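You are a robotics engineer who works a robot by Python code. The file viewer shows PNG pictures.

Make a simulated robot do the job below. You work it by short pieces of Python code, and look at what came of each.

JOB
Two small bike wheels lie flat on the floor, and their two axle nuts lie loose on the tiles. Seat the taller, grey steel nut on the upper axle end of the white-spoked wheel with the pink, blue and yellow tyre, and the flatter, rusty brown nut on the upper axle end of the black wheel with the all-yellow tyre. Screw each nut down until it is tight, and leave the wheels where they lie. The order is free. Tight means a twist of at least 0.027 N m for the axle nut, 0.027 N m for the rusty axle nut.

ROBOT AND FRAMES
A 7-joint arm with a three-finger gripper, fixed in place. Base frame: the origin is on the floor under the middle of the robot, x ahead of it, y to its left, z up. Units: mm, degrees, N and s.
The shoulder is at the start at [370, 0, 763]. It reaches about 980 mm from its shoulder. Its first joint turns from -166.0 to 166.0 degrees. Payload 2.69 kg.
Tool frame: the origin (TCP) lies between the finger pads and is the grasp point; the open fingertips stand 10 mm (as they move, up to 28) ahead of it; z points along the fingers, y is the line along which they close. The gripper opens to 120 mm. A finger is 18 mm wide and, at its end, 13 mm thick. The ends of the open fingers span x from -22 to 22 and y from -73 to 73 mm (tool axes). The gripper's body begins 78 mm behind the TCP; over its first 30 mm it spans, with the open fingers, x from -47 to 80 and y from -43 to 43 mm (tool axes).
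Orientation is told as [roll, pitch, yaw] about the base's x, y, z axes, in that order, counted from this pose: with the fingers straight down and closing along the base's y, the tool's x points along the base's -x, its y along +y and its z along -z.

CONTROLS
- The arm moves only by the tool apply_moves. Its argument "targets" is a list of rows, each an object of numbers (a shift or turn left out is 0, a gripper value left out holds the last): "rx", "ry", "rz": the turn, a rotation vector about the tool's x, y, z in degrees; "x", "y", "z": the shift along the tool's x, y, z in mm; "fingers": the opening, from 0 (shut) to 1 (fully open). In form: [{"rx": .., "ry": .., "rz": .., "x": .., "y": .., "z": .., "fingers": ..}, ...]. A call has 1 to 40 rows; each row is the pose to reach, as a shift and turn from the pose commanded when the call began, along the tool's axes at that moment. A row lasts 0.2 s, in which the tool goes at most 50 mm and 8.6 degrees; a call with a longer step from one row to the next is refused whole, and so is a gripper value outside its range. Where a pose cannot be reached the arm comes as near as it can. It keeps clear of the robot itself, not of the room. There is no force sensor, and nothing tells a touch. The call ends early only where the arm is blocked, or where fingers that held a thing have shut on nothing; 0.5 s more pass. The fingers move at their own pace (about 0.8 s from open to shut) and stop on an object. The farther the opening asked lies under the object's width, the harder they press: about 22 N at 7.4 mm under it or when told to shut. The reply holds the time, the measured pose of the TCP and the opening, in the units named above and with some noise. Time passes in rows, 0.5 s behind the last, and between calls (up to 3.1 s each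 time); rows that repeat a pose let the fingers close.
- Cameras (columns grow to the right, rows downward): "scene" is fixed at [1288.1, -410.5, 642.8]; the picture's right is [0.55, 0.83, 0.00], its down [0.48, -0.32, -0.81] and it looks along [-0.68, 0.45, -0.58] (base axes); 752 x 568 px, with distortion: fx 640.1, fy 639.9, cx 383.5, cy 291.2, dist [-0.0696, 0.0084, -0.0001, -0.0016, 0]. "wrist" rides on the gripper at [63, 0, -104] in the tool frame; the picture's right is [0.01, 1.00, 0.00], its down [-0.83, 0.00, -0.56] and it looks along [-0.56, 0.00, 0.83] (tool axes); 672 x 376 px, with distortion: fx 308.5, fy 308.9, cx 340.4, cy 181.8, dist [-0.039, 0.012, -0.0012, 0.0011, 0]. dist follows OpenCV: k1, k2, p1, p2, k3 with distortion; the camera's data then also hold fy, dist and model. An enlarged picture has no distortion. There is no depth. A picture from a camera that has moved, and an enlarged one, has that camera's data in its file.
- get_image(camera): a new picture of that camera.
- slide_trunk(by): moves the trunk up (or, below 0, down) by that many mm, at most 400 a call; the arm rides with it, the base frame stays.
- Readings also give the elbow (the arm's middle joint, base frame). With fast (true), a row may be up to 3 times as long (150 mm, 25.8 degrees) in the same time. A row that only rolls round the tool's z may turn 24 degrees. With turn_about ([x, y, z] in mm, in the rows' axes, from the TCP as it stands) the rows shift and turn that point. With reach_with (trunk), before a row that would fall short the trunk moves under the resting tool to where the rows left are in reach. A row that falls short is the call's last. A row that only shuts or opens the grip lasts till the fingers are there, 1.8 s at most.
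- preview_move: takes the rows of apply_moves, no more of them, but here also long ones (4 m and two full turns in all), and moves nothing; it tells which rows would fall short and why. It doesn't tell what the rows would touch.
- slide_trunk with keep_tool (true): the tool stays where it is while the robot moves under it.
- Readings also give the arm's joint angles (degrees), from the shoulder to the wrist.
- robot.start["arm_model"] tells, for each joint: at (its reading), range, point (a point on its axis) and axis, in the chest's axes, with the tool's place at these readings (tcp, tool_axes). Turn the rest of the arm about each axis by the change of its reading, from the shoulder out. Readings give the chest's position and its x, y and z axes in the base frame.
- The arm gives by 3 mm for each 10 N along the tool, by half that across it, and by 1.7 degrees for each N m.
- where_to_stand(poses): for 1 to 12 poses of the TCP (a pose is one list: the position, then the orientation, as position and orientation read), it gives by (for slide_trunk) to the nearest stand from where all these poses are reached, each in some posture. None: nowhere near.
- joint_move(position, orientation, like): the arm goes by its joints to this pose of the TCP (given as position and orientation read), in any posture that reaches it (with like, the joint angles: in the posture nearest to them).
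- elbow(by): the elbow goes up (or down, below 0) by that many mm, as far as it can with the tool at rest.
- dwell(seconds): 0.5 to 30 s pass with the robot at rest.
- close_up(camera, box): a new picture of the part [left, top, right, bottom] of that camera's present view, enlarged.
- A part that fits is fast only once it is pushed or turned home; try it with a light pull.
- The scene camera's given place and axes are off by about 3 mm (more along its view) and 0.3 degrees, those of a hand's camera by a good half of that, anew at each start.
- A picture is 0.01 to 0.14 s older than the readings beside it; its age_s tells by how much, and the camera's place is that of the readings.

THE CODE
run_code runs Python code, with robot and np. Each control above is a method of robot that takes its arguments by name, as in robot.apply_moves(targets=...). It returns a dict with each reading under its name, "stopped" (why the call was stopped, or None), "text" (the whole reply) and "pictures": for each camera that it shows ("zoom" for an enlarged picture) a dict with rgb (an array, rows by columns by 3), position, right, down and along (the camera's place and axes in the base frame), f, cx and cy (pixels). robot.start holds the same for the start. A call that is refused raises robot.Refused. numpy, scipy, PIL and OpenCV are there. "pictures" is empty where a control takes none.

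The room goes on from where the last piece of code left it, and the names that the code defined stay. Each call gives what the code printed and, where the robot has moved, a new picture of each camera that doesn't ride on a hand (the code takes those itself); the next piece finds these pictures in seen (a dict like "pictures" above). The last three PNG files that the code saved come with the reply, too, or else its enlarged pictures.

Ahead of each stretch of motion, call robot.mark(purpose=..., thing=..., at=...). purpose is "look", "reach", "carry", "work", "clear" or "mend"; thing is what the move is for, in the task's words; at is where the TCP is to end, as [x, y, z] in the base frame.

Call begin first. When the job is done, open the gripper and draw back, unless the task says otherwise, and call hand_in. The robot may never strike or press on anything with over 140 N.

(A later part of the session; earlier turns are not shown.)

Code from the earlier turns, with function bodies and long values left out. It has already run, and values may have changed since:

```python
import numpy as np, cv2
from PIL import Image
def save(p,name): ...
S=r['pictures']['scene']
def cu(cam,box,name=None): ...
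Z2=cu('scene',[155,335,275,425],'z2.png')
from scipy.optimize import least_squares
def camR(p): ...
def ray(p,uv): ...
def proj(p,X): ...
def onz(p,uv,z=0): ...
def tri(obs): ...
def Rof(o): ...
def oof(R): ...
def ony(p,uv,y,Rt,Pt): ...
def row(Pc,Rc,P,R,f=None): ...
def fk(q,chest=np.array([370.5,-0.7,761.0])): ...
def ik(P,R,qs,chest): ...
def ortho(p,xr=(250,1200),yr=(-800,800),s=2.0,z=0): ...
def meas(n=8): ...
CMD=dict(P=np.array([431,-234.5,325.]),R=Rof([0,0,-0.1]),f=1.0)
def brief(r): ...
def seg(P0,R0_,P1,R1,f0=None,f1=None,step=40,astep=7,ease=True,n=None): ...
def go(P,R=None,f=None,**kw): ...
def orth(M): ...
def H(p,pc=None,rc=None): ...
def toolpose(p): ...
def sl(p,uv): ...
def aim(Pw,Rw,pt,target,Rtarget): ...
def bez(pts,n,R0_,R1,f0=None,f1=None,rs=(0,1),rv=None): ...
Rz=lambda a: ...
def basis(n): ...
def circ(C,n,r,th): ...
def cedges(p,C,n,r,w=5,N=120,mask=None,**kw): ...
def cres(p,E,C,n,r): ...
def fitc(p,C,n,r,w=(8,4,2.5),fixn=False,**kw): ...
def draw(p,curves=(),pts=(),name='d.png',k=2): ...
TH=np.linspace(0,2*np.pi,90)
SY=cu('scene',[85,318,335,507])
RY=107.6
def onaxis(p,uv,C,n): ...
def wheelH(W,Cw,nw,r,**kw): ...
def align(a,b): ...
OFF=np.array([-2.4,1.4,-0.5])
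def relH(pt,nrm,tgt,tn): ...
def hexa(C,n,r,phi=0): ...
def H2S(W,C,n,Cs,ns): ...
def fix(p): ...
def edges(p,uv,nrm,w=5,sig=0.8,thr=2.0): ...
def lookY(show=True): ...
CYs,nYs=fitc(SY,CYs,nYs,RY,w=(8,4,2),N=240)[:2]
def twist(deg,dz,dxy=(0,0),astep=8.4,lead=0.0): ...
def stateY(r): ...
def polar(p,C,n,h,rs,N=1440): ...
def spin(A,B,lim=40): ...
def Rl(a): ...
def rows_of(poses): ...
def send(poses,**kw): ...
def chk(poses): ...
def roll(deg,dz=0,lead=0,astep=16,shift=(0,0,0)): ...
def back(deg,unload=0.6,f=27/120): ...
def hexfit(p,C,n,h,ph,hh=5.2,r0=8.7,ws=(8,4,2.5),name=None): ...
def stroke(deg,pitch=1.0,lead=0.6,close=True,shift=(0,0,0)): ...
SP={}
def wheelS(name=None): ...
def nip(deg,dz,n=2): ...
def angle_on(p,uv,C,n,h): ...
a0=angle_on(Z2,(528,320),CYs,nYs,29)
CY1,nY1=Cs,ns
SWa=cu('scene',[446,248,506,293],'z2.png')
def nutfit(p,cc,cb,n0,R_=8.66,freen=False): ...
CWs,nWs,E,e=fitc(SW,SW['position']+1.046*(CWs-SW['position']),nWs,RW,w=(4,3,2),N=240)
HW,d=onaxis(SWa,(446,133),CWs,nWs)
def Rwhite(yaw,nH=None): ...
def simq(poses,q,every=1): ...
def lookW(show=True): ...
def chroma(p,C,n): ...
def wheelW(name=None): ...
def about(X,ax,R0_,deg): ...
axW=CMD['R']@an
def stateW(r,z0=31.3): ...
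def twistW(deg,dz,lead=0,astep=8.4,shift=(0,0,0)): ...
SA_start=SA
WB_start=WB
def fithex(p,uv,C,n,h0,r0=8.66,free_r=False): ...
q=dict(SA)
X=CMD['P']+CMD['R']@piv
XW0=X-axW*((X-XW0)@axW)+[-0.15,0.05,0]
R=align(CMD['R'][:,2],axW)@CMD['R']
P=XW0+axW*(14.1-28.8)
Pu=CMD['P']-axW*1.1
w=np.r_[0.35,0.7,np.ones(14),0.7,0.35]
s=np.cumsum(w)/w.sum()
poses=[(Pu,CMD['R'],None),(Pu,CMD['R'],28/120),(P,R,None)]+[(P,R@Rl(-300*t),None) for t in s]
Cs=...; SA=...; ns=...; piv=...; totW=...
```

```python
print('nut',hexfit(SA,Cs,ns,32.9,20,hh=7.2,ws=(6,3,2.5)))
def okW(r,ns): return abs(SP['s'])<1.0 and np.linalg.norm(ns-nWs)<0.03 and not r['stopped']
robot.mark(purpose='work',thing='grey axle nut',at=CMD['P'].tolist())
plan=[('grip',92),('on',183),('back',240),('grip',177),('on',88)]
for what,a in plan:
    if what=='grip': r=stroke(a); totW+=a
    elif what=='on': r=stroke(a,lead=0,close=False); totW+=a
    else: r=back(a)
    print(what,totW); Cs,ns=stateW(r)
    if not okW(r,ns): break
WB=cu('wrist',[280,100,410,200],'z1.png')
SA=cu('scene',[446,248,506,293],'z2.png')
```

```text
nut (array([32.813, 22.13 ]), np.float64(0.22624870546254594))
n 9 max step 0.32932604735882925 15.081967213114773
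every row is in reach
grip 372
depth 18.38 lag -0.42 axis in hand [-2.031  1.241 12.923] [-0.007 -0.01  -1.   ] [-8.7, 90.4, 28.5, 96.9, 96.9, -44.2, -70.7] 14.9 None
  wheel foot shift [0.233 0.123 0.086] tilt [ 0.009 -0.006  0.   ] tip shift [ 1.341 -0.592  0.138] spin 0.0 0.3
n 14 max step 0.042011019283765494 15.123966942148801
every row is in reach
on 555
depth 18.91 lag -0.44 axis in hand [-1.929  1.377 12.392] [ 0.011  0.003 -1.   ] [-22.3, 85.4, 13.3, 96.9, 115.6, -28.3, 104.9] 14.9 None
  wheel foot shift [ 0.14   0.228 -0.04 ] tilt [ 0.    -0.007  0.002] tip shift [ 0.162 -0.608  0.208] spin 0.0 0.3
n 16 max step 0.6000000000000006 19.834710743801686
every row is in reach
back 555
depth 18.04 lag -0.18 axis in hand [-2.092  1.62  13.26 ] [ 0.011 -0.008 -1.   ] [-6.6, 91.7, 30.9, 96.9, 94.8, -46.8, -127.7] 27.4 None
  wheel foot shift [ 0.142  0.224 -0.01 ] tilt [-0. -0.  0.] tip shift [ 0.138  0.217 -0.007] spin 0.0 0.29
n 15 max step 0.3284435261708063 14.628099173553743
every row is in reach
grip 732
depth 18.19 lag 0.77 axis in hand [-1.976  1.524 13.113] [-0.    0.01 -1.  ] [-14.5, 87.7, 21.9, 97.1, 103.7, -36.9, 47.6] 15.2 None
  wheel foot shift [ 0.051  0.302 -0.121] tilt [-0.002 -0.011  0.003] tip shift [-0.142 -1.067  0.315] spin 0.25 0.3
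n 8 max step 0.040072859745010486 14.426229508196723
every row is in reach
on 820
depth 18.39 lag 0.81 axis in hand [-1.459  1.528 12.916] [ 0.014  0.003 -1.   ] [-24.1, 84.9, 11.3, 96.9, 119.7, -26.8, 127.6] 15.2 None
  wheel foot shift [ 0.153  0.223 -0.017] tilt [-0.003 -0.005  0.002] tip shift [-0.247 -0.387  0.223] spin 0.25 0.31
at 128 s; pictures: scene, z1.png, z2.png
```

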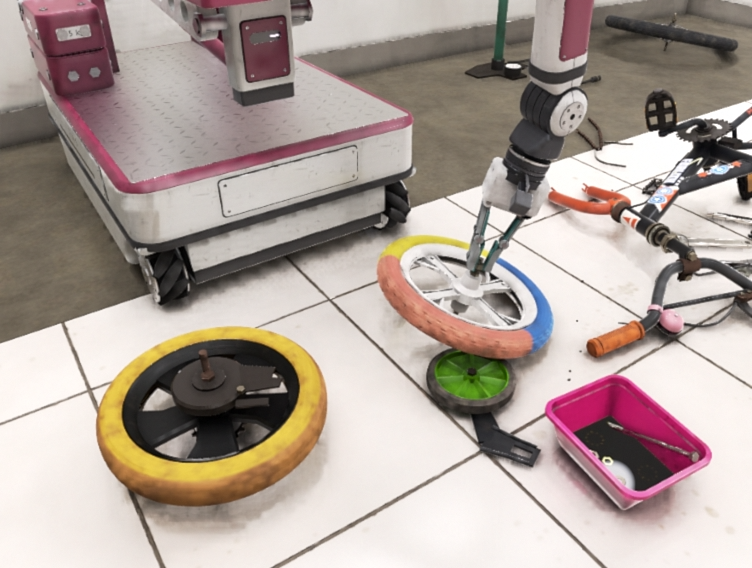

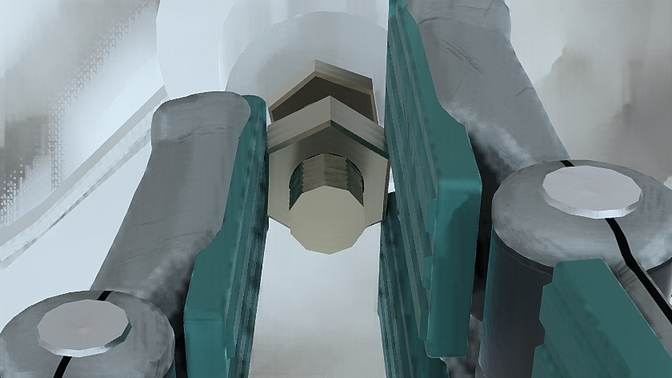

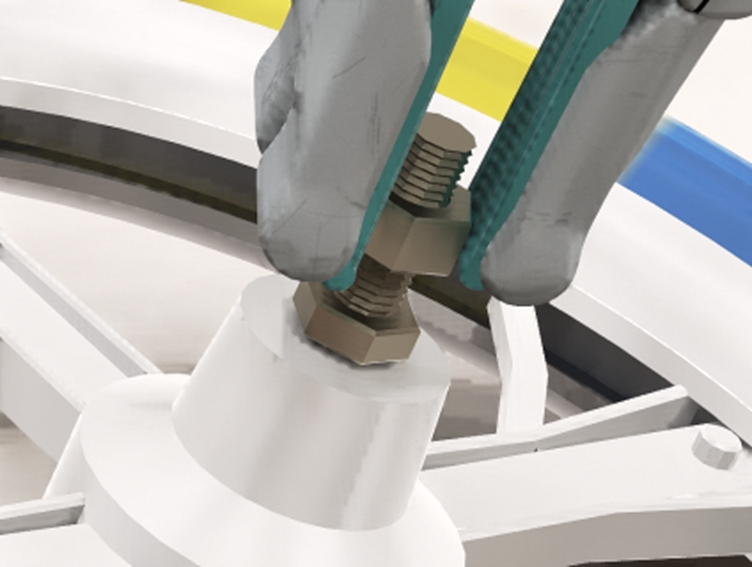

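```python
r=back(300); Cs,ns=stateW(r)
SA=cu('scene',[446,248,506,293],'z3.png'); print('nut',hexfit(SA,Cs,ns,31.3,20,hh=7.2,ws=(6,3,2.5)))
sh=np.array([0,0.55,0]); sh-=axW*(sh@axW)
for what,a in [('grip',92),('on',178)]:
    if not okW(r,ns): break
    if what=='grip': r=stroke(a,shift=sh)
    else: r=stroke(a,lead=0.8,close=False)
    totW+=a; print(what,totW); Cs,ns=stateW(r)
WB=cu('wrist',[280,100,410,200],'z1.png')
SA=cu('scene',[446,248,506,293],'z2.png')
```

```text
n 19 max step 0.6000000000000006 19.867549668874204
every row is in reach
depth 19.46 lag -0.86 axis in hand [-3.158  0.819 11.846] [ 0.009 -0.006 -1.   ] [-5.7, 92.1, 31.5, 97.1, 93.7, -47.4, -162.4] 27.3 None
  wheel foot shift [0.199 0.167 0.053] tilt [-0.001  0.    -0.   ] tip shift [0.132 0.2   0.053] spin 0.0 0.3
nut (array([31.313, 21.609]), np.float64(0.6483018115978016))
n 10 max step 0.5249873990272191 15.081967213114773
every row is in reach
grip 912
depth 19.84 lag -0.39 axis in hand [-1.433  1.324 11.457] [ 0.005 -0.002 -1.   ] [-7.8, 91.1, 29.3, 97.0, 95.5, -44.8, -70.4] 15.0 None
  wheel foot shift [0.139 0.19  0.049] tilt [-0.001  0.     0.   ] tip shift [0.054 0.193 0.06 ] spin 0.25 0.31
n 14 max step 0.42860422405875254 14.710743801652914
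every row is in reach
on 1090
depth 20.2 lag 0.55 axis in hand [-1.434  1.459 11.1  ] [ 0.013  0.003 -1.   ] [-19.4, 86.5, 16.6, 96.6, 111.0, -31.7, 102.2] 15.0 None
  wheel foot shift [-0.868 -0.058  0.097] tilt [ 0.003 -0.001 -0.   ] tip shift [-0.491 -0.227  0.094] spin -1.25 0.3
at 139 s; pictures: scene, z3.png, z1.png, z2.png
```

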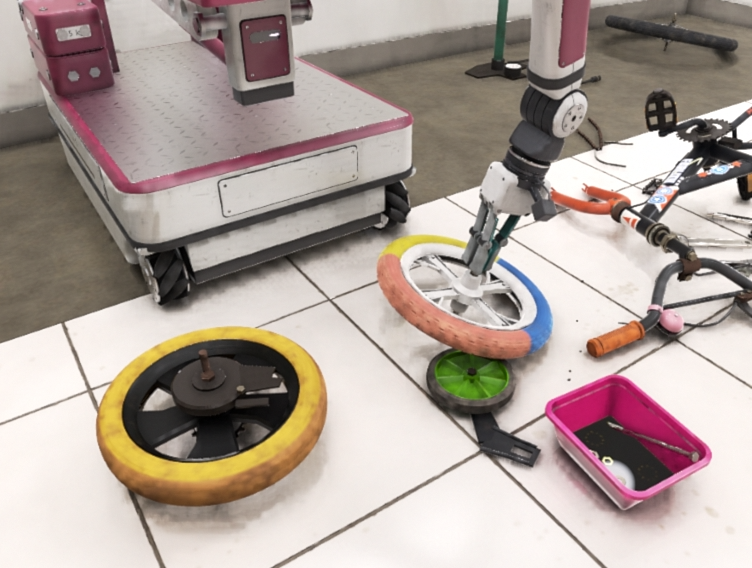

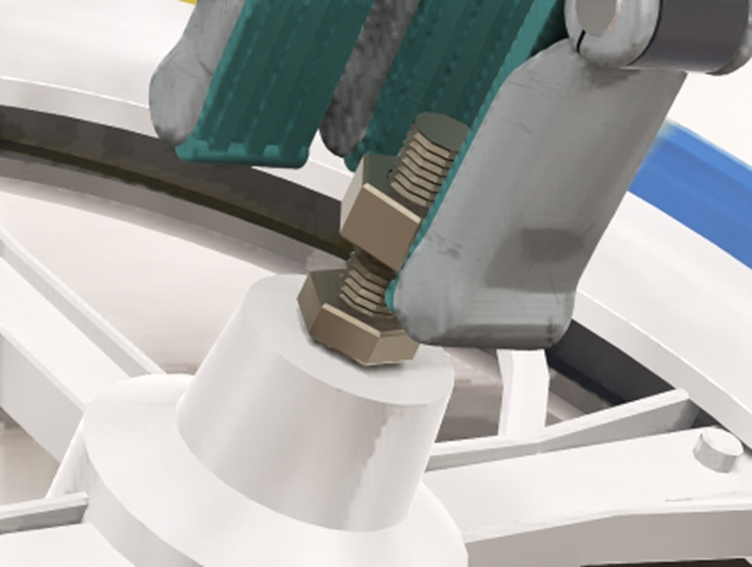

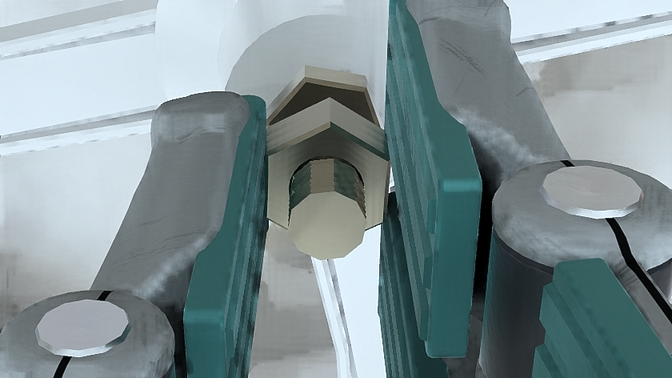

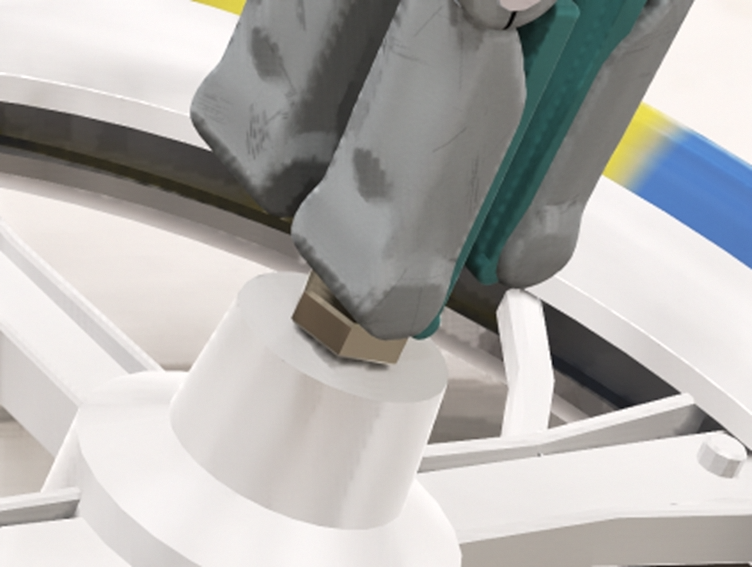

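```python
WB0=cu('wrist',[300,110,390,172],'z1.png')
SB0=cu('scene',[455,262,495,292],'z2.png')
A=cu('scene',[85,318,335,507]); 
C,n,E,e=fitc(A,CY1,nY1,RY,w=(5,2),N=240)
print('yellow: brake',spin(polar(SY,CYs,nYs,23,np.arange(48,80,1.))*1,polar(A,C,n,23,np.arange(48,80,1.))),'tyre',spin(polar(SY,CYs,nYs,2,np.arange(115,140,1.)),polar(A,C,n,2,np.arange(115,140,1.))))
Image.fromarray(np.hstack([SY['rgb'],A['rgb']])).save('z3.png')
```

```text
yellow: brake (np.float64(-2.57), np.float32(0.34)) tyre (np.float64(-3.56), np.float32(0.22))
at 139 s; pictures: z1.png, z2.png, z3.png
```

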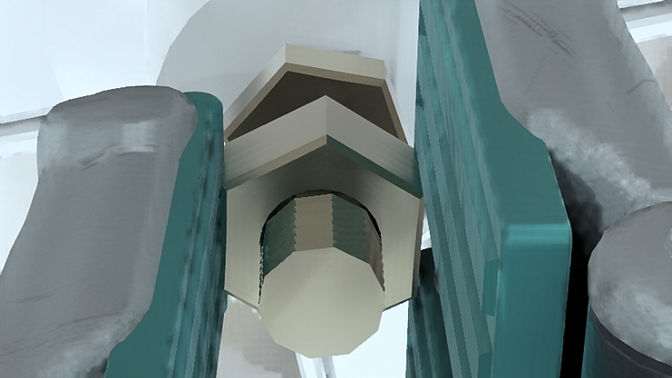

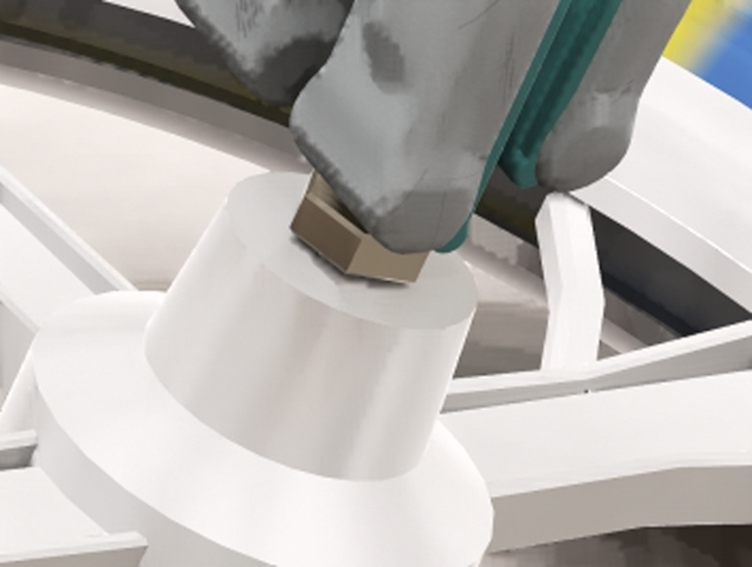

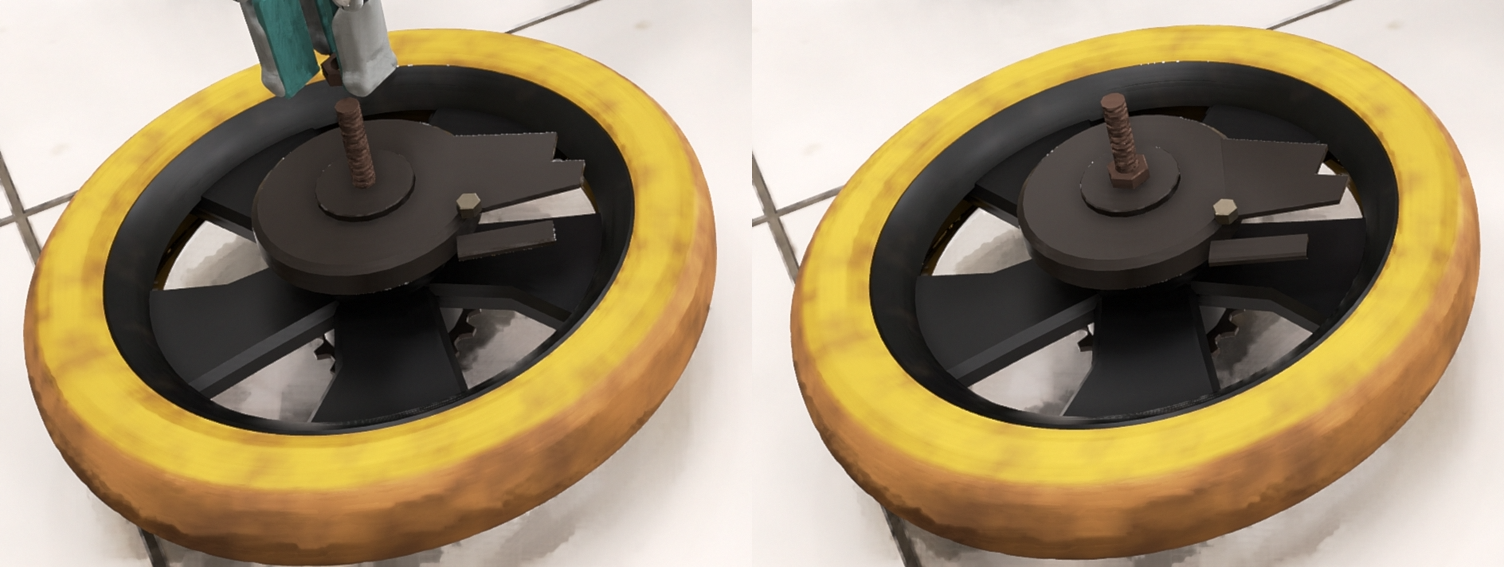

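```python
robot.mark(purpose='work',thing='grey axle nut',at=(CMD['P']+axW*3.4).tolist())
r=nip(0,3.4); stateW(r)
WB1=cu('wrist',[300,110,390,172],'z1.png')
r=nip(10,0); Cs,ns=stateW(r)
WB2=cu('wrist',[300,110,390,172],'z2.png')
SB2=cu('scene',[455,262,495,292],'z3.png')
```

```text
depth 20.2 lag 3.95 axis in hand [-1.434  1.495 11.101] [ 0.017  0.002 -1.   ] [-19.1, 86.6, 16.7, 96.5, 111.0, -31.7, 101.8] 15.0 None
  wheel foot shift [-0.856 -0.069  0.089] tilt [ 0.006 -0.002 -0.   ] tip shift [-0.107 -0.381  0.074] spin -1.25 0.29
depth 20.27 lag 3.88 axis in hand [-1.414  1.615 11.03 ] [ 0.018  0.004 -1.   ] [-20.3, 86.2, 15.3, 96.5, 112.9, -30.3, 110.8] 15.0 None
  wheel foot shift [-0.895 -0.049  0.087] tilt [ 0.01  -0.005  0.   ] tip shift [ 0.382 -0.721  0.101] spin -1.0 0.29
at 141 s; pictures: scene, z1.png, z2.png, z3.png
```

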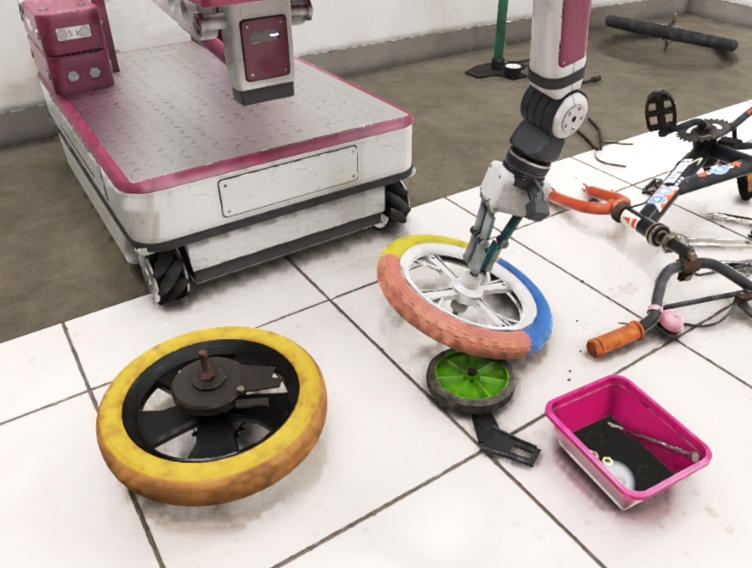

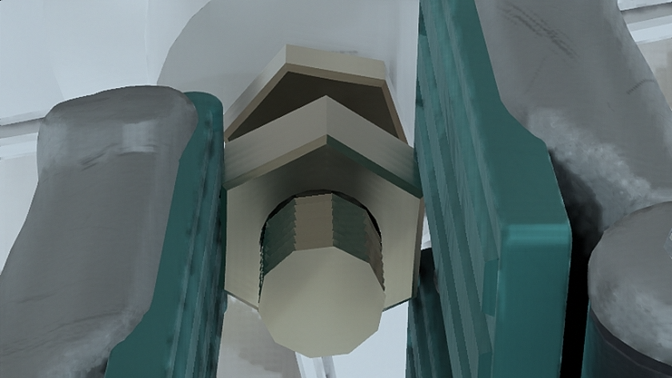

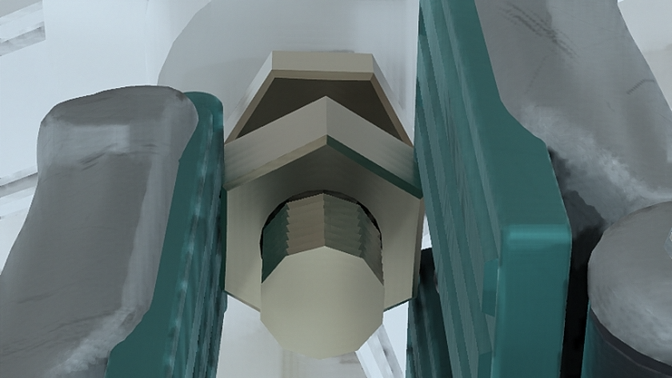

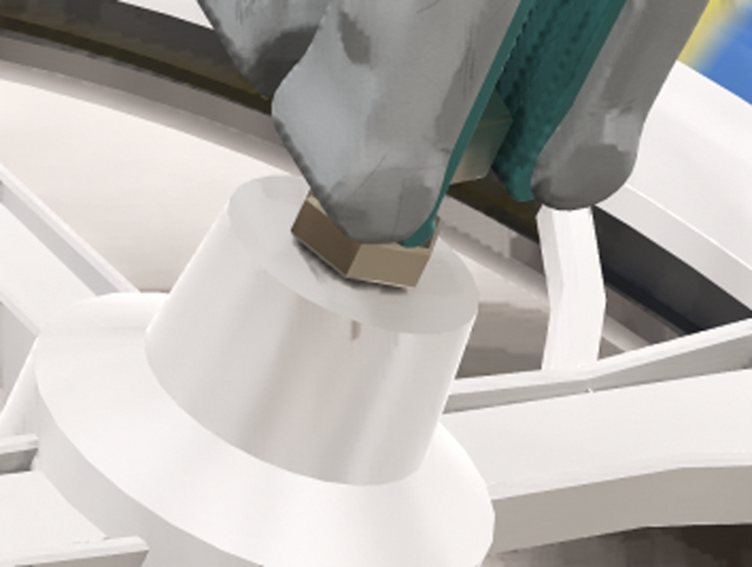

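```python
r=nip(20,0.05,n=3); Cs,ns=stateW(r)
WB3=cu('wrist',[300,110,390,172],'z2.png')
SB3=cu('scene',[455,262,495,292],'z3.png')
```

```text
depth 20.28 lag 3.92 axis in hand [-1.14   1.52  11.021] [ 0.022  0.    -1.   ] [-22.9, 85.6, 12.6, 96.4, 117.7, -27.9, 128.2] 15.0 None
  wheel foot shift [-1.549  0.415  0.038] tilt [ 0.007 -0.003 -0.   ] tip shift [-0.663  0.008  0.032] spin -1.5 0.3
at 142 s; pictures: scene, z2.png, z3.png
```

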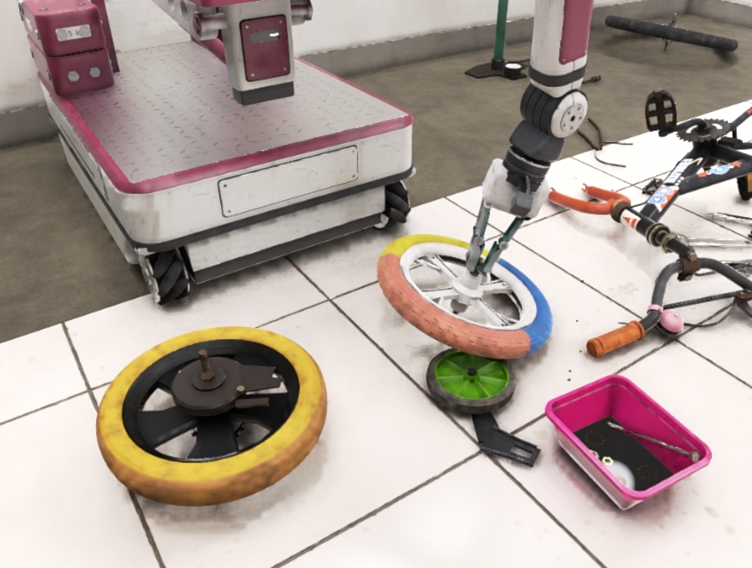

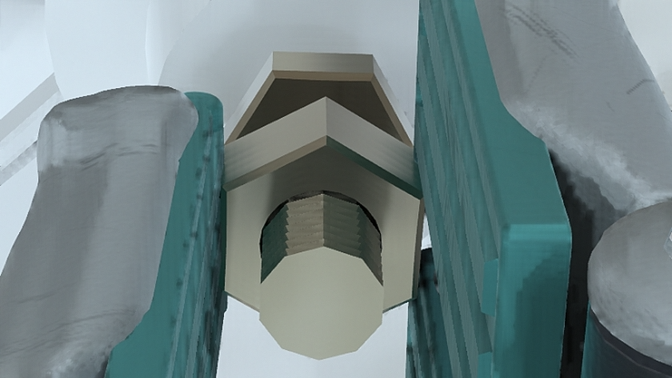

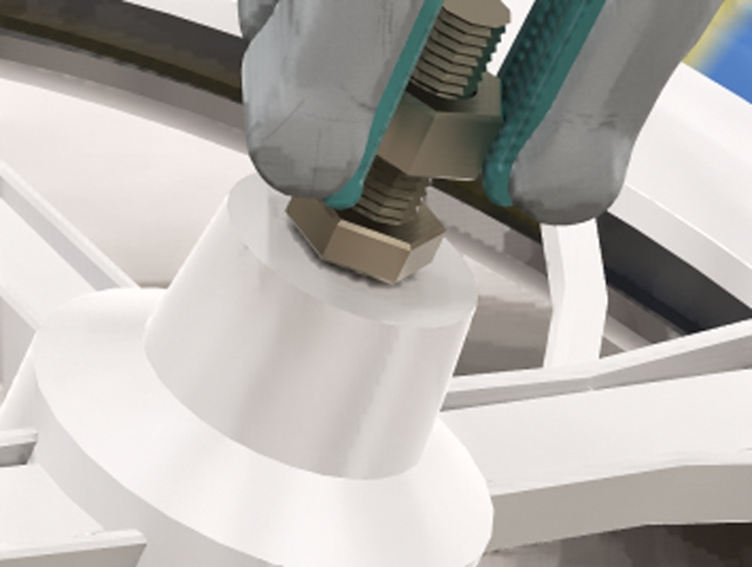

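```python
P0_=CMD['P'].copy(); R0_=CMD['R'].copy()
robot.mark(purpose='work',thing='grey axle nut',at=(P0_+axW*3.3).tolist())
poses=[(P0_+axW*1.2,R0_,None)]+[(P0_+axW*(1.2+0.7*i),R0_@Rl(3.4*i),None) for i in (1,2,3)]
r=send(poses); Cs,ns=stateW(r)
WB4=cu('wrist',[300,110,390,172],'z2.png')
SB4=cu('scene',[455,262,495,292],'z3.png')
```

```text
depth 20.98 lag 6.52 axis in hand [-0.945  1.408 10.335] [ 0.031 -0.005 -0.999] [-24.5, 85.5, 10.9, 96.3, 120.4, -26.7, 136.7] 15.0 None
  wheel foot shift [-1.884  0.643 -0.093] tilt [ 0.013 -0.008  0.   ] tip shift [-0.232 -0.367 -0.037] spin -1.5 0.29
at 143 s; pictures: scene, z2.png, z3.png
```

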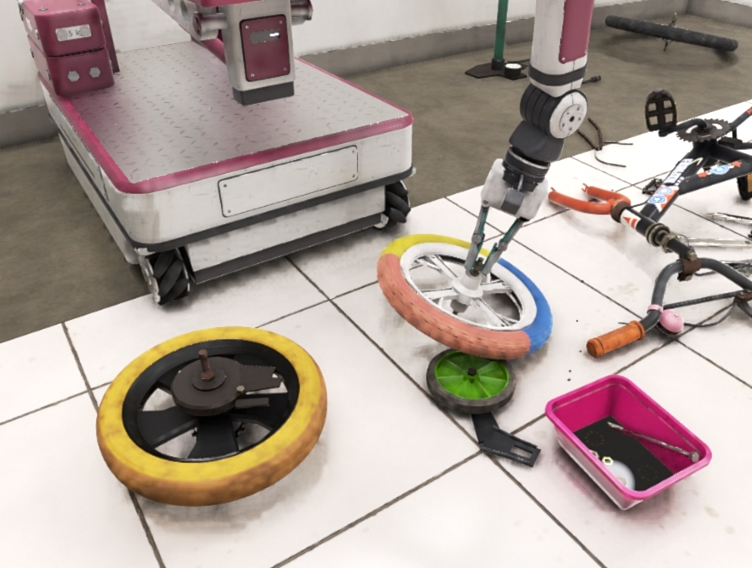

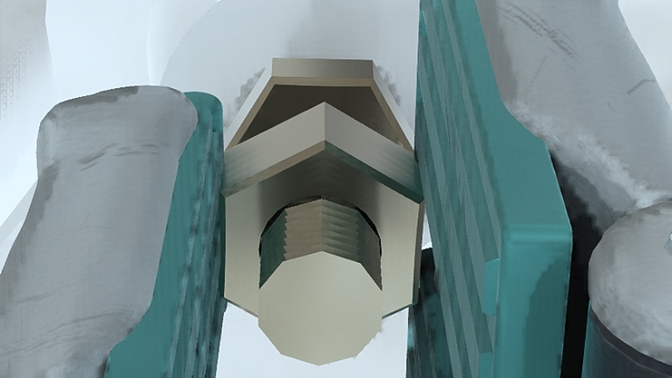

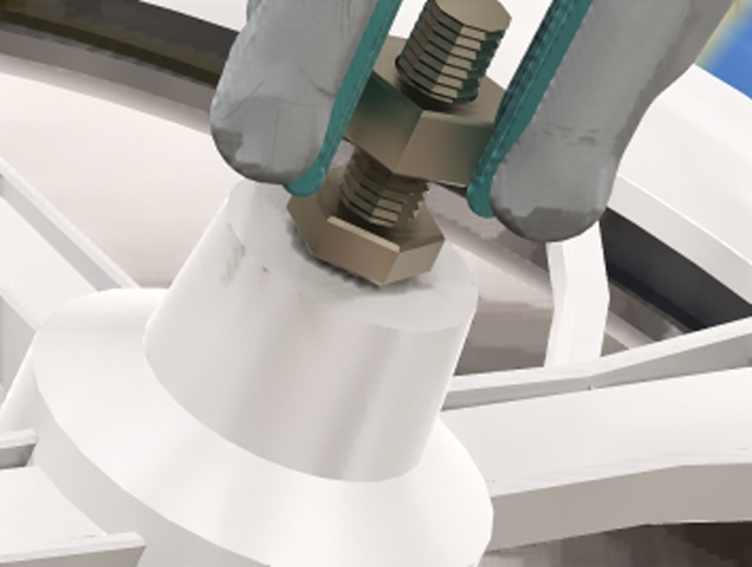

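```python
def line(p,A,B,w=4):
    A=np.array(A,float);B=np.array(B,float)
    for ww in (w,2):
        uv=A+(B-A)*np.linspace(.12,.88,30)[:,None]; t=(B-A)/np.linalg.norm(B-A); nr=np.array([t[1],-t[0]])
        E=edges(p,uv,[nr]*30,ww,thr=0.8); s_=(E-A)@t; o=(E-A)@nr
        c=least_squares(lambda c:c[0]+c[1]*s_-o,[0,0],loss='cauchy',f_scale=.3).x; L=np.linalg.norm(B-A)
        A,B=A+nr*c[0],B+nr*(c[0]+c[1]*L)
    return A,B
def edir(p,A,B,n):
    A,B=line(p,A,B); d=ray(H(p),[A,B]); a,b,n=basis(n); v=np.cross(np.cross(d[0],d[1]),n); return (np.degrees(np.arctan2(v@b,v@a))+10)%60-10
def phases(p,n,dy=0,lock=((273,70),(373,72))):
    n1=edir(p,(236,141+dy),(326,96+dy),n); n2=edir(p,(326,96+dy),(413,148+dy),n)
    l=edir(p,np.add(lock[0],(0,dy)),np.add(lock[1],(0,dy)),n); return round(n1,2),round(n2,2),round(l,2),'rel',round((n1+n2)/2-l+30,2)
print(phases(WB1,[-.017,0,1],lock=((287,63),(385,79))))
print(phases(WB2,[-.018,0,1])); print(phases(WB3,[-.022,0,1],1)); print(phases(WB4,[-.031,0,1],7))
n=[.101,-.005,1]; print('start',edir(WB_start,(267,136),(326,106),n),edir(WB_start,(264,155),(326,126),n),edir(WB_start,(326,126),(388,158),n),edir(WB_start,(293,45),(355,44),n))
SA=cu('scene',[190,356,262,410],'z1.png')
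```

```text
(np.float64(2.49), np.float64(2.39), np.float64(39.96), 'rel', np.float64(-7.52))
(np.float64(2.34), np.float64(2.26), np.float64(31.57), 'rel', np.float64(0.72))
(np.float64(2.33), np.float64(2.21), np.float64(31.38), 'rel', np.float64(0.89))
(np.float64(1.86), np.float64(1.57), np.float64(31.14), 'rel', np.float64(0.57))
start -2.855365547773033 -1.2084081121581676 -1.453594460539648 28.315228949967434
at 143 s; pictures: z1.png
```

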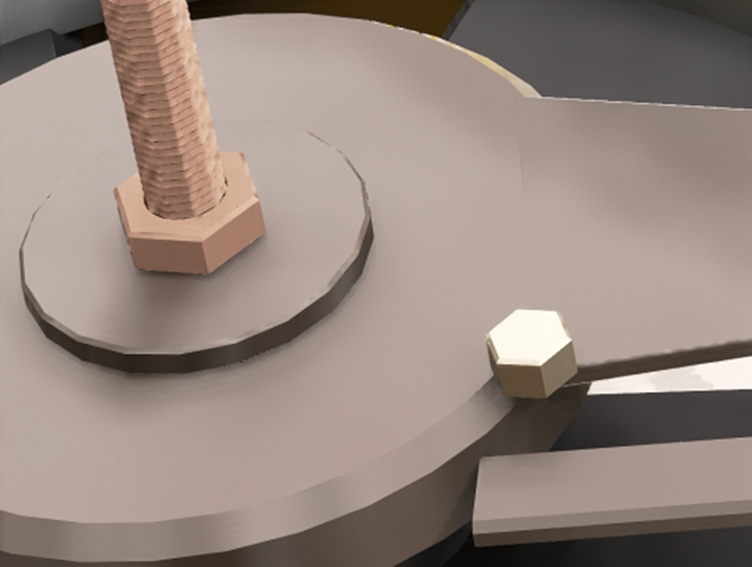

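```python
sp=angle_on(SA,(528.5,338),CY1,nY1,29)-a0; x,e=hexfit(SA,CY1,nY1,27.4,-9,ws=(4,2.5,2)); print('rusty: axle spin',sp,'nut',x,'rel',x[1]-sp)
def sdir(p,A,B,n):
    A,B=line(p,A,B); d=ray(p,[A,B]); a,b,n=basis(n); v=np.cross(np.cross(d[0],d[1]),n); return (np.degrees(np.arctan2(v@b,v@a)))%180
print('brake edge',sdir(Z2,(500,184),(712,177),nYs),sdir(SA,(530,97),(745,108),nY1),'nut edge',sdir(SA,(138,270),(208,274),nY1),sdir(SA,(208,274),(266,232),nY1))
print('lock nut before',sdir(SWa,(322,309),(381,336),nWs),'mid',sdir(SB0,(291,228),(346,273),nWs),sdir(SB3,(337,226),(411,252),nWs),'now',sdir(SB4,(328,227),(400,256),ns))
```

```text
rusty: axle spin [-8.125] nut [27.437 -9.126] rel [-1.001]
brake edge 59.15022126708013 51.14746404529163 nut edge 50.92627172068126 110.67544011054851
lock nut before 30.06750224434532 mid 7.680895980212853 47.97273584375748 now 37.79490554148023
at 143 s; pictures: none, as the robot has not moved
```

```python
P0_=CMD['P'].copy(); R0_=CMD['R'].copy(); P=P0_-axW*6.8
robot.mark(purpose='work',thing='grey axle nut',at=P.tolist())
poses=[(P0_-axW*3.5,R0_,None),(P,R0_,None)]+[(P,R0_@Rl(-a),None) for a in (1,5,13,23,33,42,48,51)]
r=send(poses); Cs,ns=stateW(r)
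WB5=cu('wrist',[300,110,390,172],'z2.png')
SB5=cu('scene',[455,262,495,292],'z3.png')
C,n,_=lookW(False); print(phases(WB5,-n,7))
```

```text
depth 21.05 lag -0.35 axis in hand [-1.321  1.487 10.258] [ 0.023  0.006 -1.   ] [-17.8, 86.9, 17.9, 96.9, 108.1, -32.5, 92.7] 15.0 None
  wheel foot shift [-0.917  0.633  0.023] tilt [ 0.01  -0.009  0.001] tip shift [ 0.315 -0.461  0.169] spin 4.5 0.29
(np.float64(1.96), np.float64(1.94), np.float64(31.41), 'rel', np.float64(0.54))
at 145 s; pictures: scene, z2.png, z3.png
```

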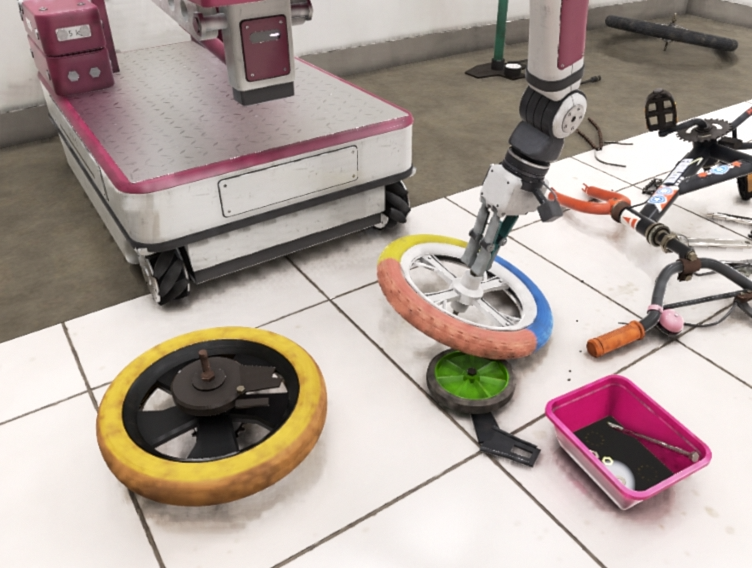

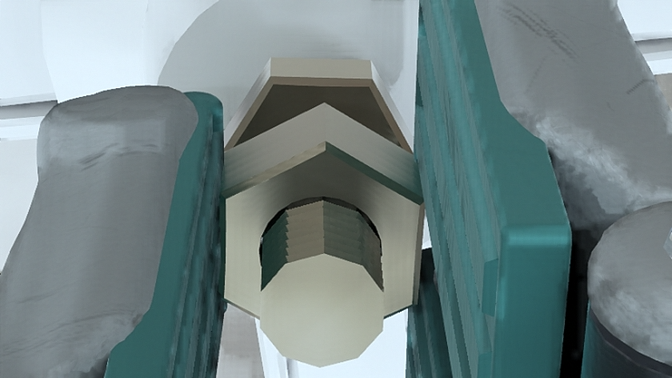

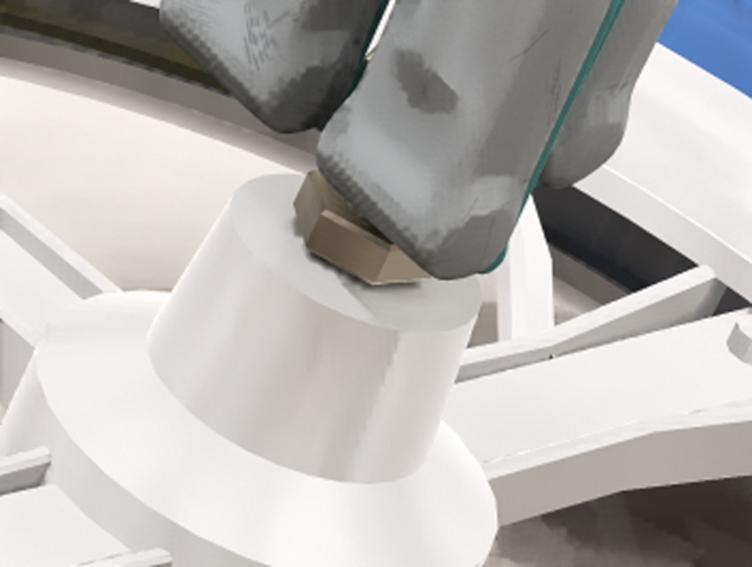

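```python
P=CMD['P']-axW*130
robot.mark(purpose='clear',thing='grey axle nut',at=P.tolist())
poses=[(CMD['P'].copy(),CMD['R'],32/120)]+seg(CMD['P'],CMD['R'],P,CMD['R'],32/120,0.7,step=30)
if chk(poses):
    r=send(poses); brief(r)
Cs,ns=wheelW('z3.png'); wheelS()
SA=cu('scene',[446,248,506,293],'z1.png')
print('grey',hexfit(SA,Cs,ns,30.7,0,hh=7.2,ws=(6,3,2.5)))
SB=cu('scene',[178,345,244,395],'z2.png'); print('rusty',hexfit(SB,CY1,nY1,27.4,-9))
```

```text
n 8 max step 25.490196078431378 1.68131586222067e-15
every row is in reach
t 148.1 pos [704.5, 209.4, 252.5] ori [17.2, -7.9, 179.8] w 83.4 q [-15.6, 72.3, 26.2, 104.6, 117.2, -42.0, 87.3] stop None | cmd [705.427 211.232 252.873] [ 17.419  -8.194 179.494]
  wheel foot shift [-1.119  0.721 -0.12 ] tilt [-0.013  0.004  0.   ] tip shift [-2.721  1.233 -0.059] spin 4.25 0.35
  wheel foot shift [0.238 5.581] tilt [ 0. -0.] spin (np.float64(-2.51), np.float32(0.34))
grey (array([30.567, -2.698]), np.float64(0.44721363286618465))
rusty (array([27.537, -9.298]), np.float64(0.09645102662157716))
at 148 s; pictures: scene, z3.png, z1.png, z2.png
```

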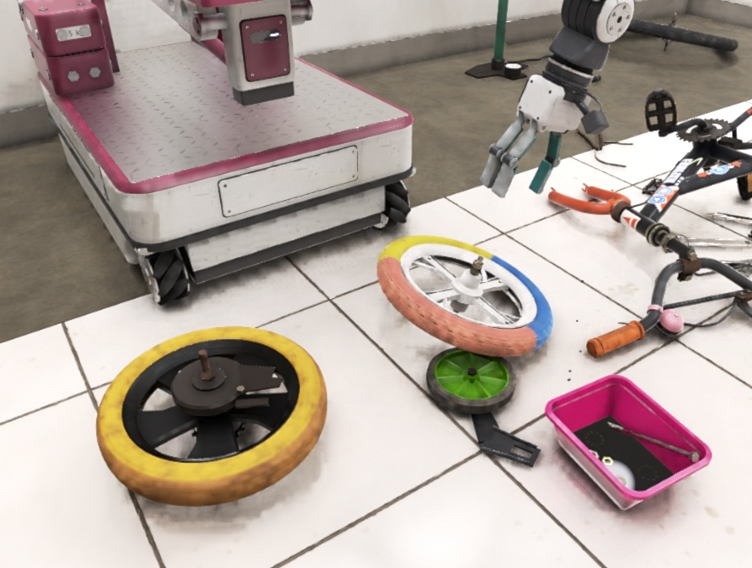

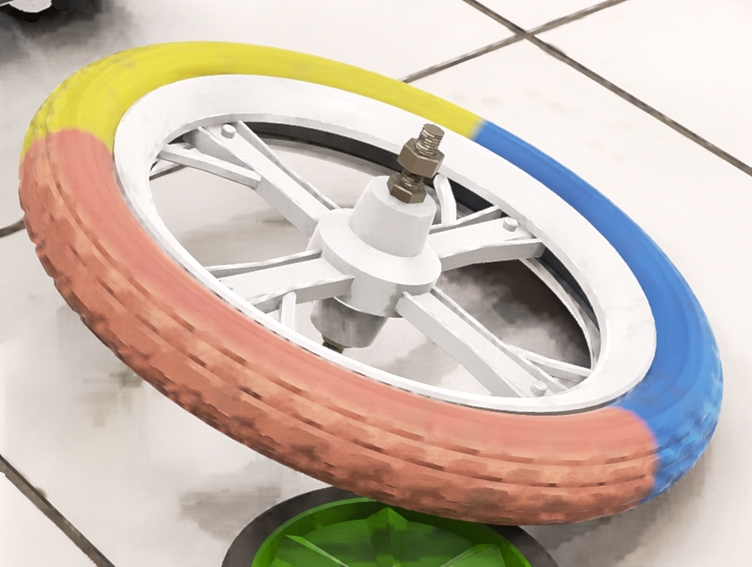

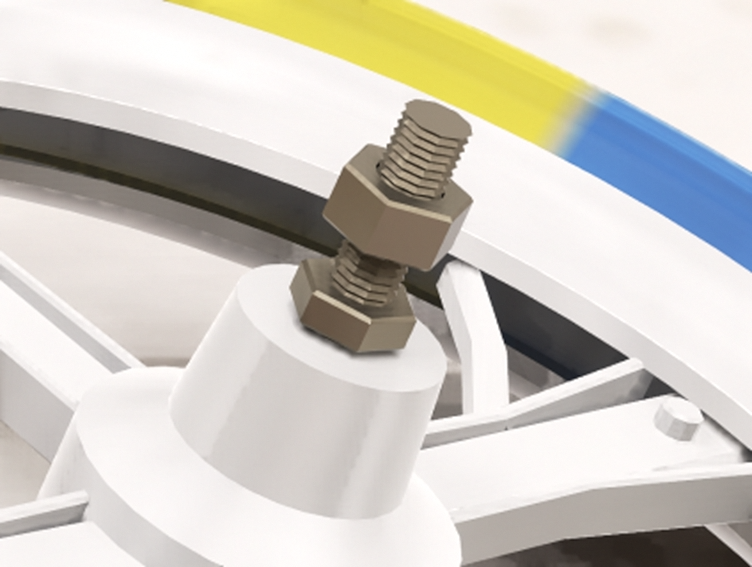

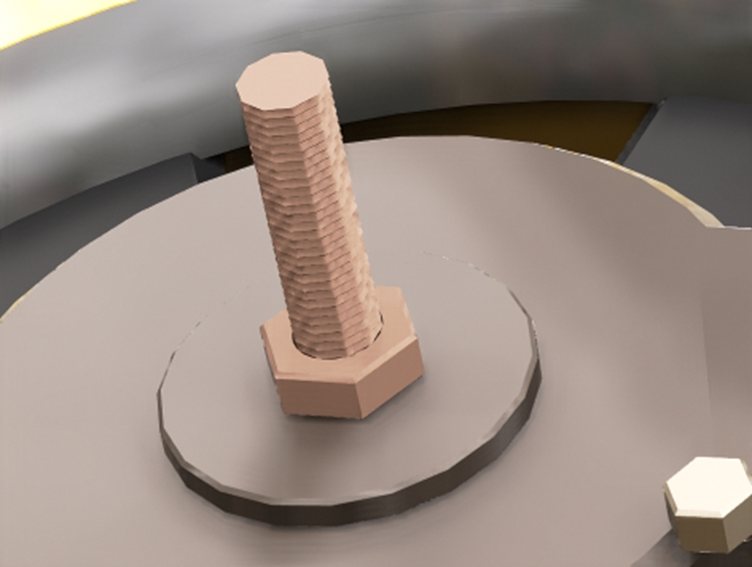

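```python
l=sdir(SA,(302,320),(357,352),ns); g=sdir(SA,(352,244),(420,270),ns); g2=sdir(SA,(378,192),(447,219),ns); print(l,g,g2,(l-g)%60-30,(l-g2)%60-30)
wheelW()
S2=robot.get_image(camera='scene')['pictures']['scene']
d=abs(S2['rgb'].astype(float)-S['rgb']).max(2); Image.fromarray(np.hstack([S2['rgb'],np.repeat(np.clip(d*3,0,255)[...,None],3,2).astype(np.uint8)])).save('z1.png')
```

```text
29.909525736660186 56.7210916492583 56.84223345304653 3.1884340874018875 3.0672922836136536
  wheel foot shift [-1.131  0.739 -0.13 ] tilt [-0.015  0.005  0.   ] tip shift [-2.985  1.387 -0.079] spin 4.25 0.35
at 148 s; pictures: z1.png
```

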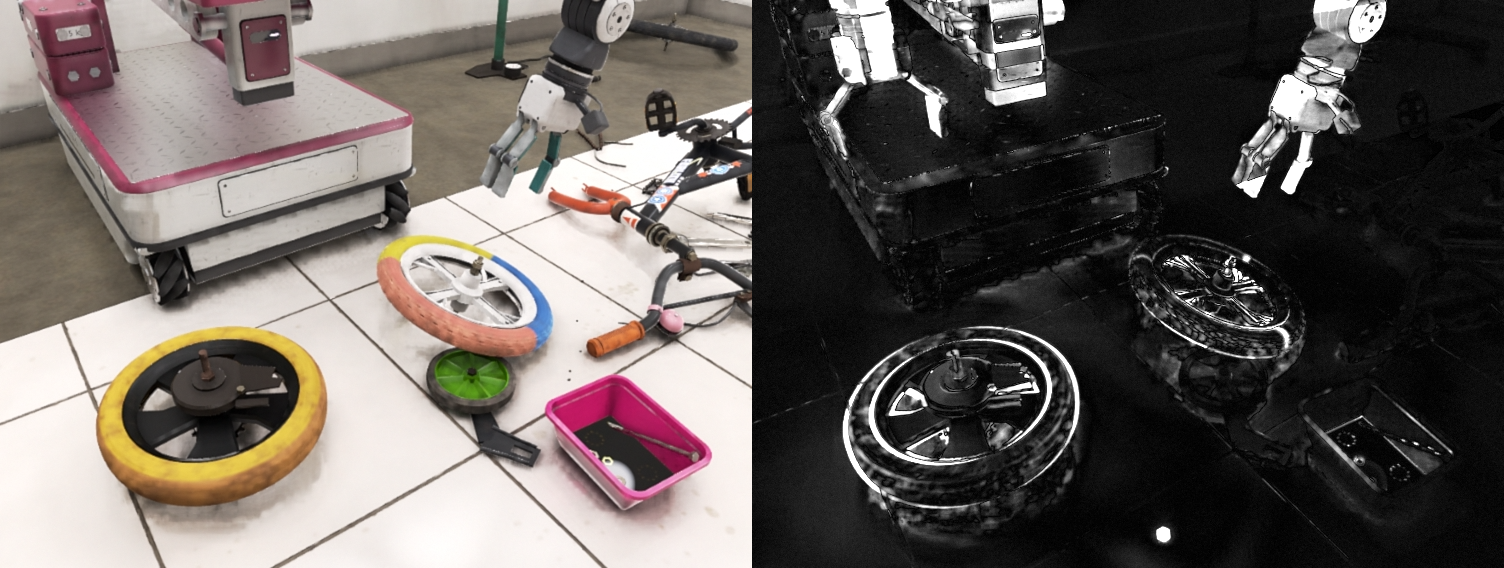

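```python
r=robot.dwell(seconds=2)
Cs,ns=wheelW(); Cs,ns=wheelW('z3.png')
SA=cu('scene',[446,248,506,293],'z1.png')
ST=cu('scene',[520,290,690,418],'z2.png')
g0=cv2.cvtColor(S['rgb'][365:520,535:720],cv2.COLOR_RGB2GRAY).astype(np.float32); g1=cv2.cvtColor(S2['rgb'][365:520,535:720],cv2.COLOR_RGB2GRAY).astype(np.float32)
print('tub px',cv2.findTransformECC(g0,g1,np.eye(2,3,dtype=np.float32),cv2.MOTION_EUCLIDEAN)[1])
```

```text
wheel foot shift [-1.109  0.726 -0.09 ] tilt [-0.021  0.009  0.   ] tip shift [-3.734  1.826 -0.084] spin 4.25 0.33
  wheel foot shift [-1.112  0.728 -0.092] tilt [-0.021  0.009  0.   ] tip shift [-3.735  1.828 -0.086] spin 4.25 0.34
tub px [[ 1.     0.001 -0.043]
 [-0.001  1.    -0.009]]
at 150 s; pictures: scene, z3.png, z1.png, z2.png
```

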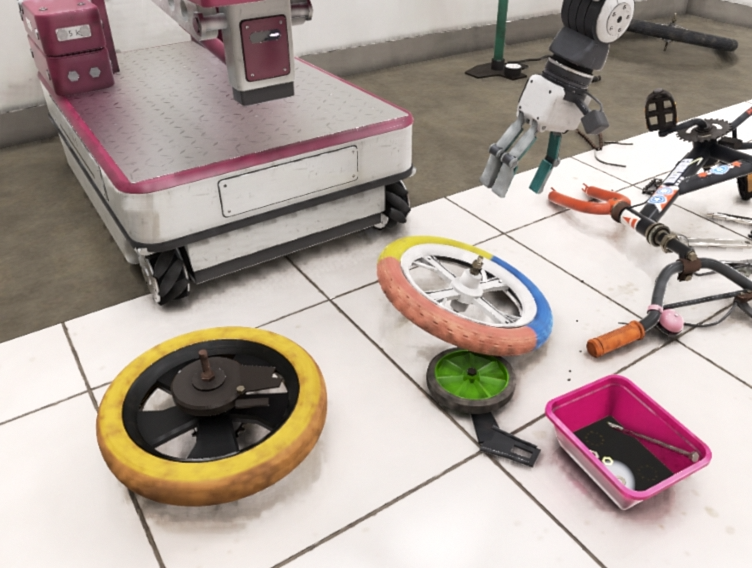

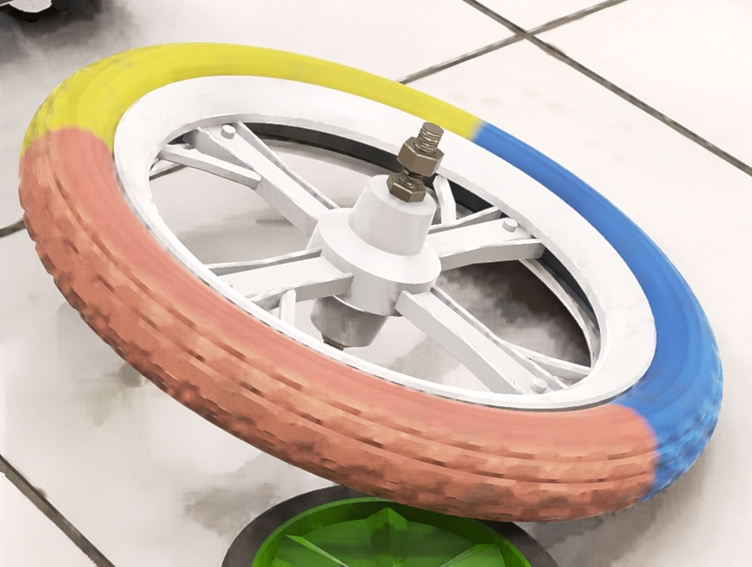

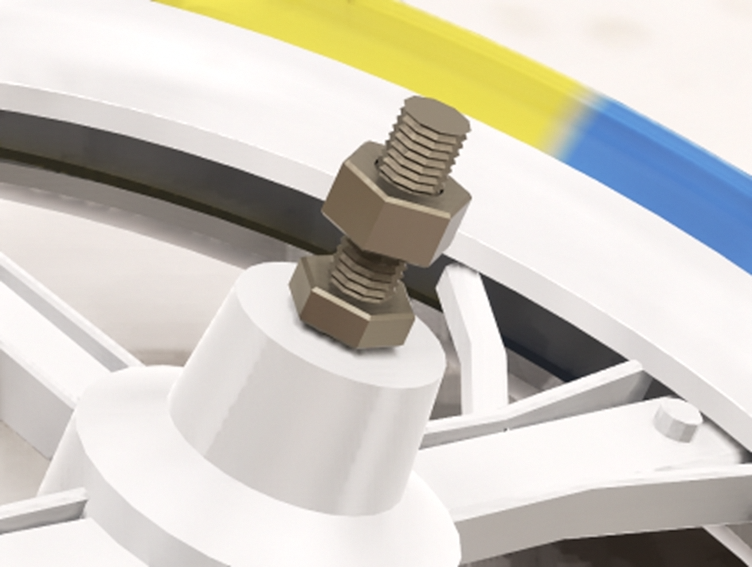

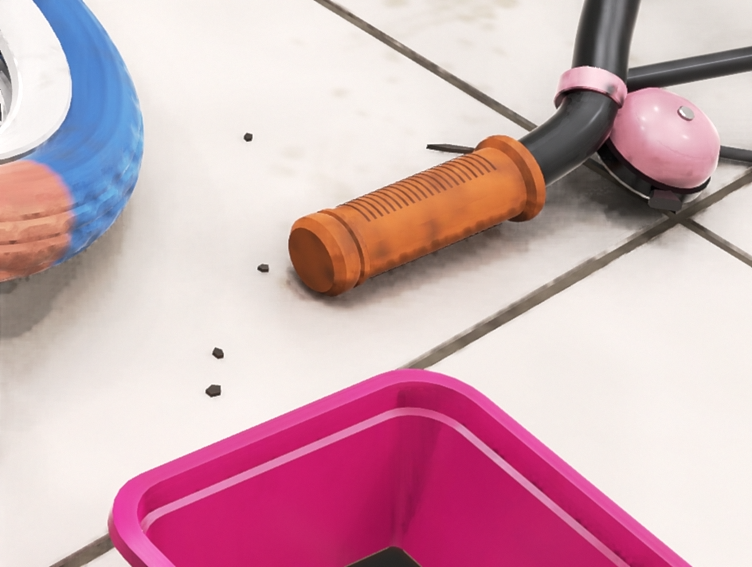

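```python
for i in range(3):
    Cs,ns=wheelW()
SA=cu('scene',[455,252,500,286],'z1.png'); print(SA['age_s'])
xg,e=hexfit(SA,Cs,ns,30.6,-2.7,hh=7.2,ws=(5,3,2.5),name='z2.png'); xl,e2=hexfit(SA,Cs,ns,15.6,28,hh=4.2,r0=8.5,ws=(6,3,2.5),name='z3.png'); print(xg,e,xl,e2,xl[1]-xg[1]-30)
Wz=robot.get_image(camera='wrist')['pictures']['wrist']; u=proj(Wz,[Cs+28*ns+toolpose(Wz)[1]@OFF])[0]
WE=cu('wrist',[int(u[0]-30),int(u[1]-20),int(u[0]+30),int(u[1]+20)],'z1.png')
```

```text
wheel foot shift [-1.101  0.718 -0.083] tilt [-0.021  0.009  0.   ] tip shift [-3.727  1.819 -0.077] spin 4.25 0.33
  wheel foot shift [-1.103  0.719 -0.083] tilt [-0.021  0.009  0.   ] tip shift [-3.728  1.821 -0.078] spin 4.25 0.33
  wheel foot shift [-1.111  0.728 -0.093] tilt [-0.021  0.009  0.   ] tip shift [-3.736  1.828 -0.087] spin 4.25 0.33
0.113
[30.414 -1.88 ] 0.3635735000734033 [15.926 27.518] 0.644869256537634 -0.601853337654326
at 150 s; pictures: z2.png, z3.png, z1.png
```

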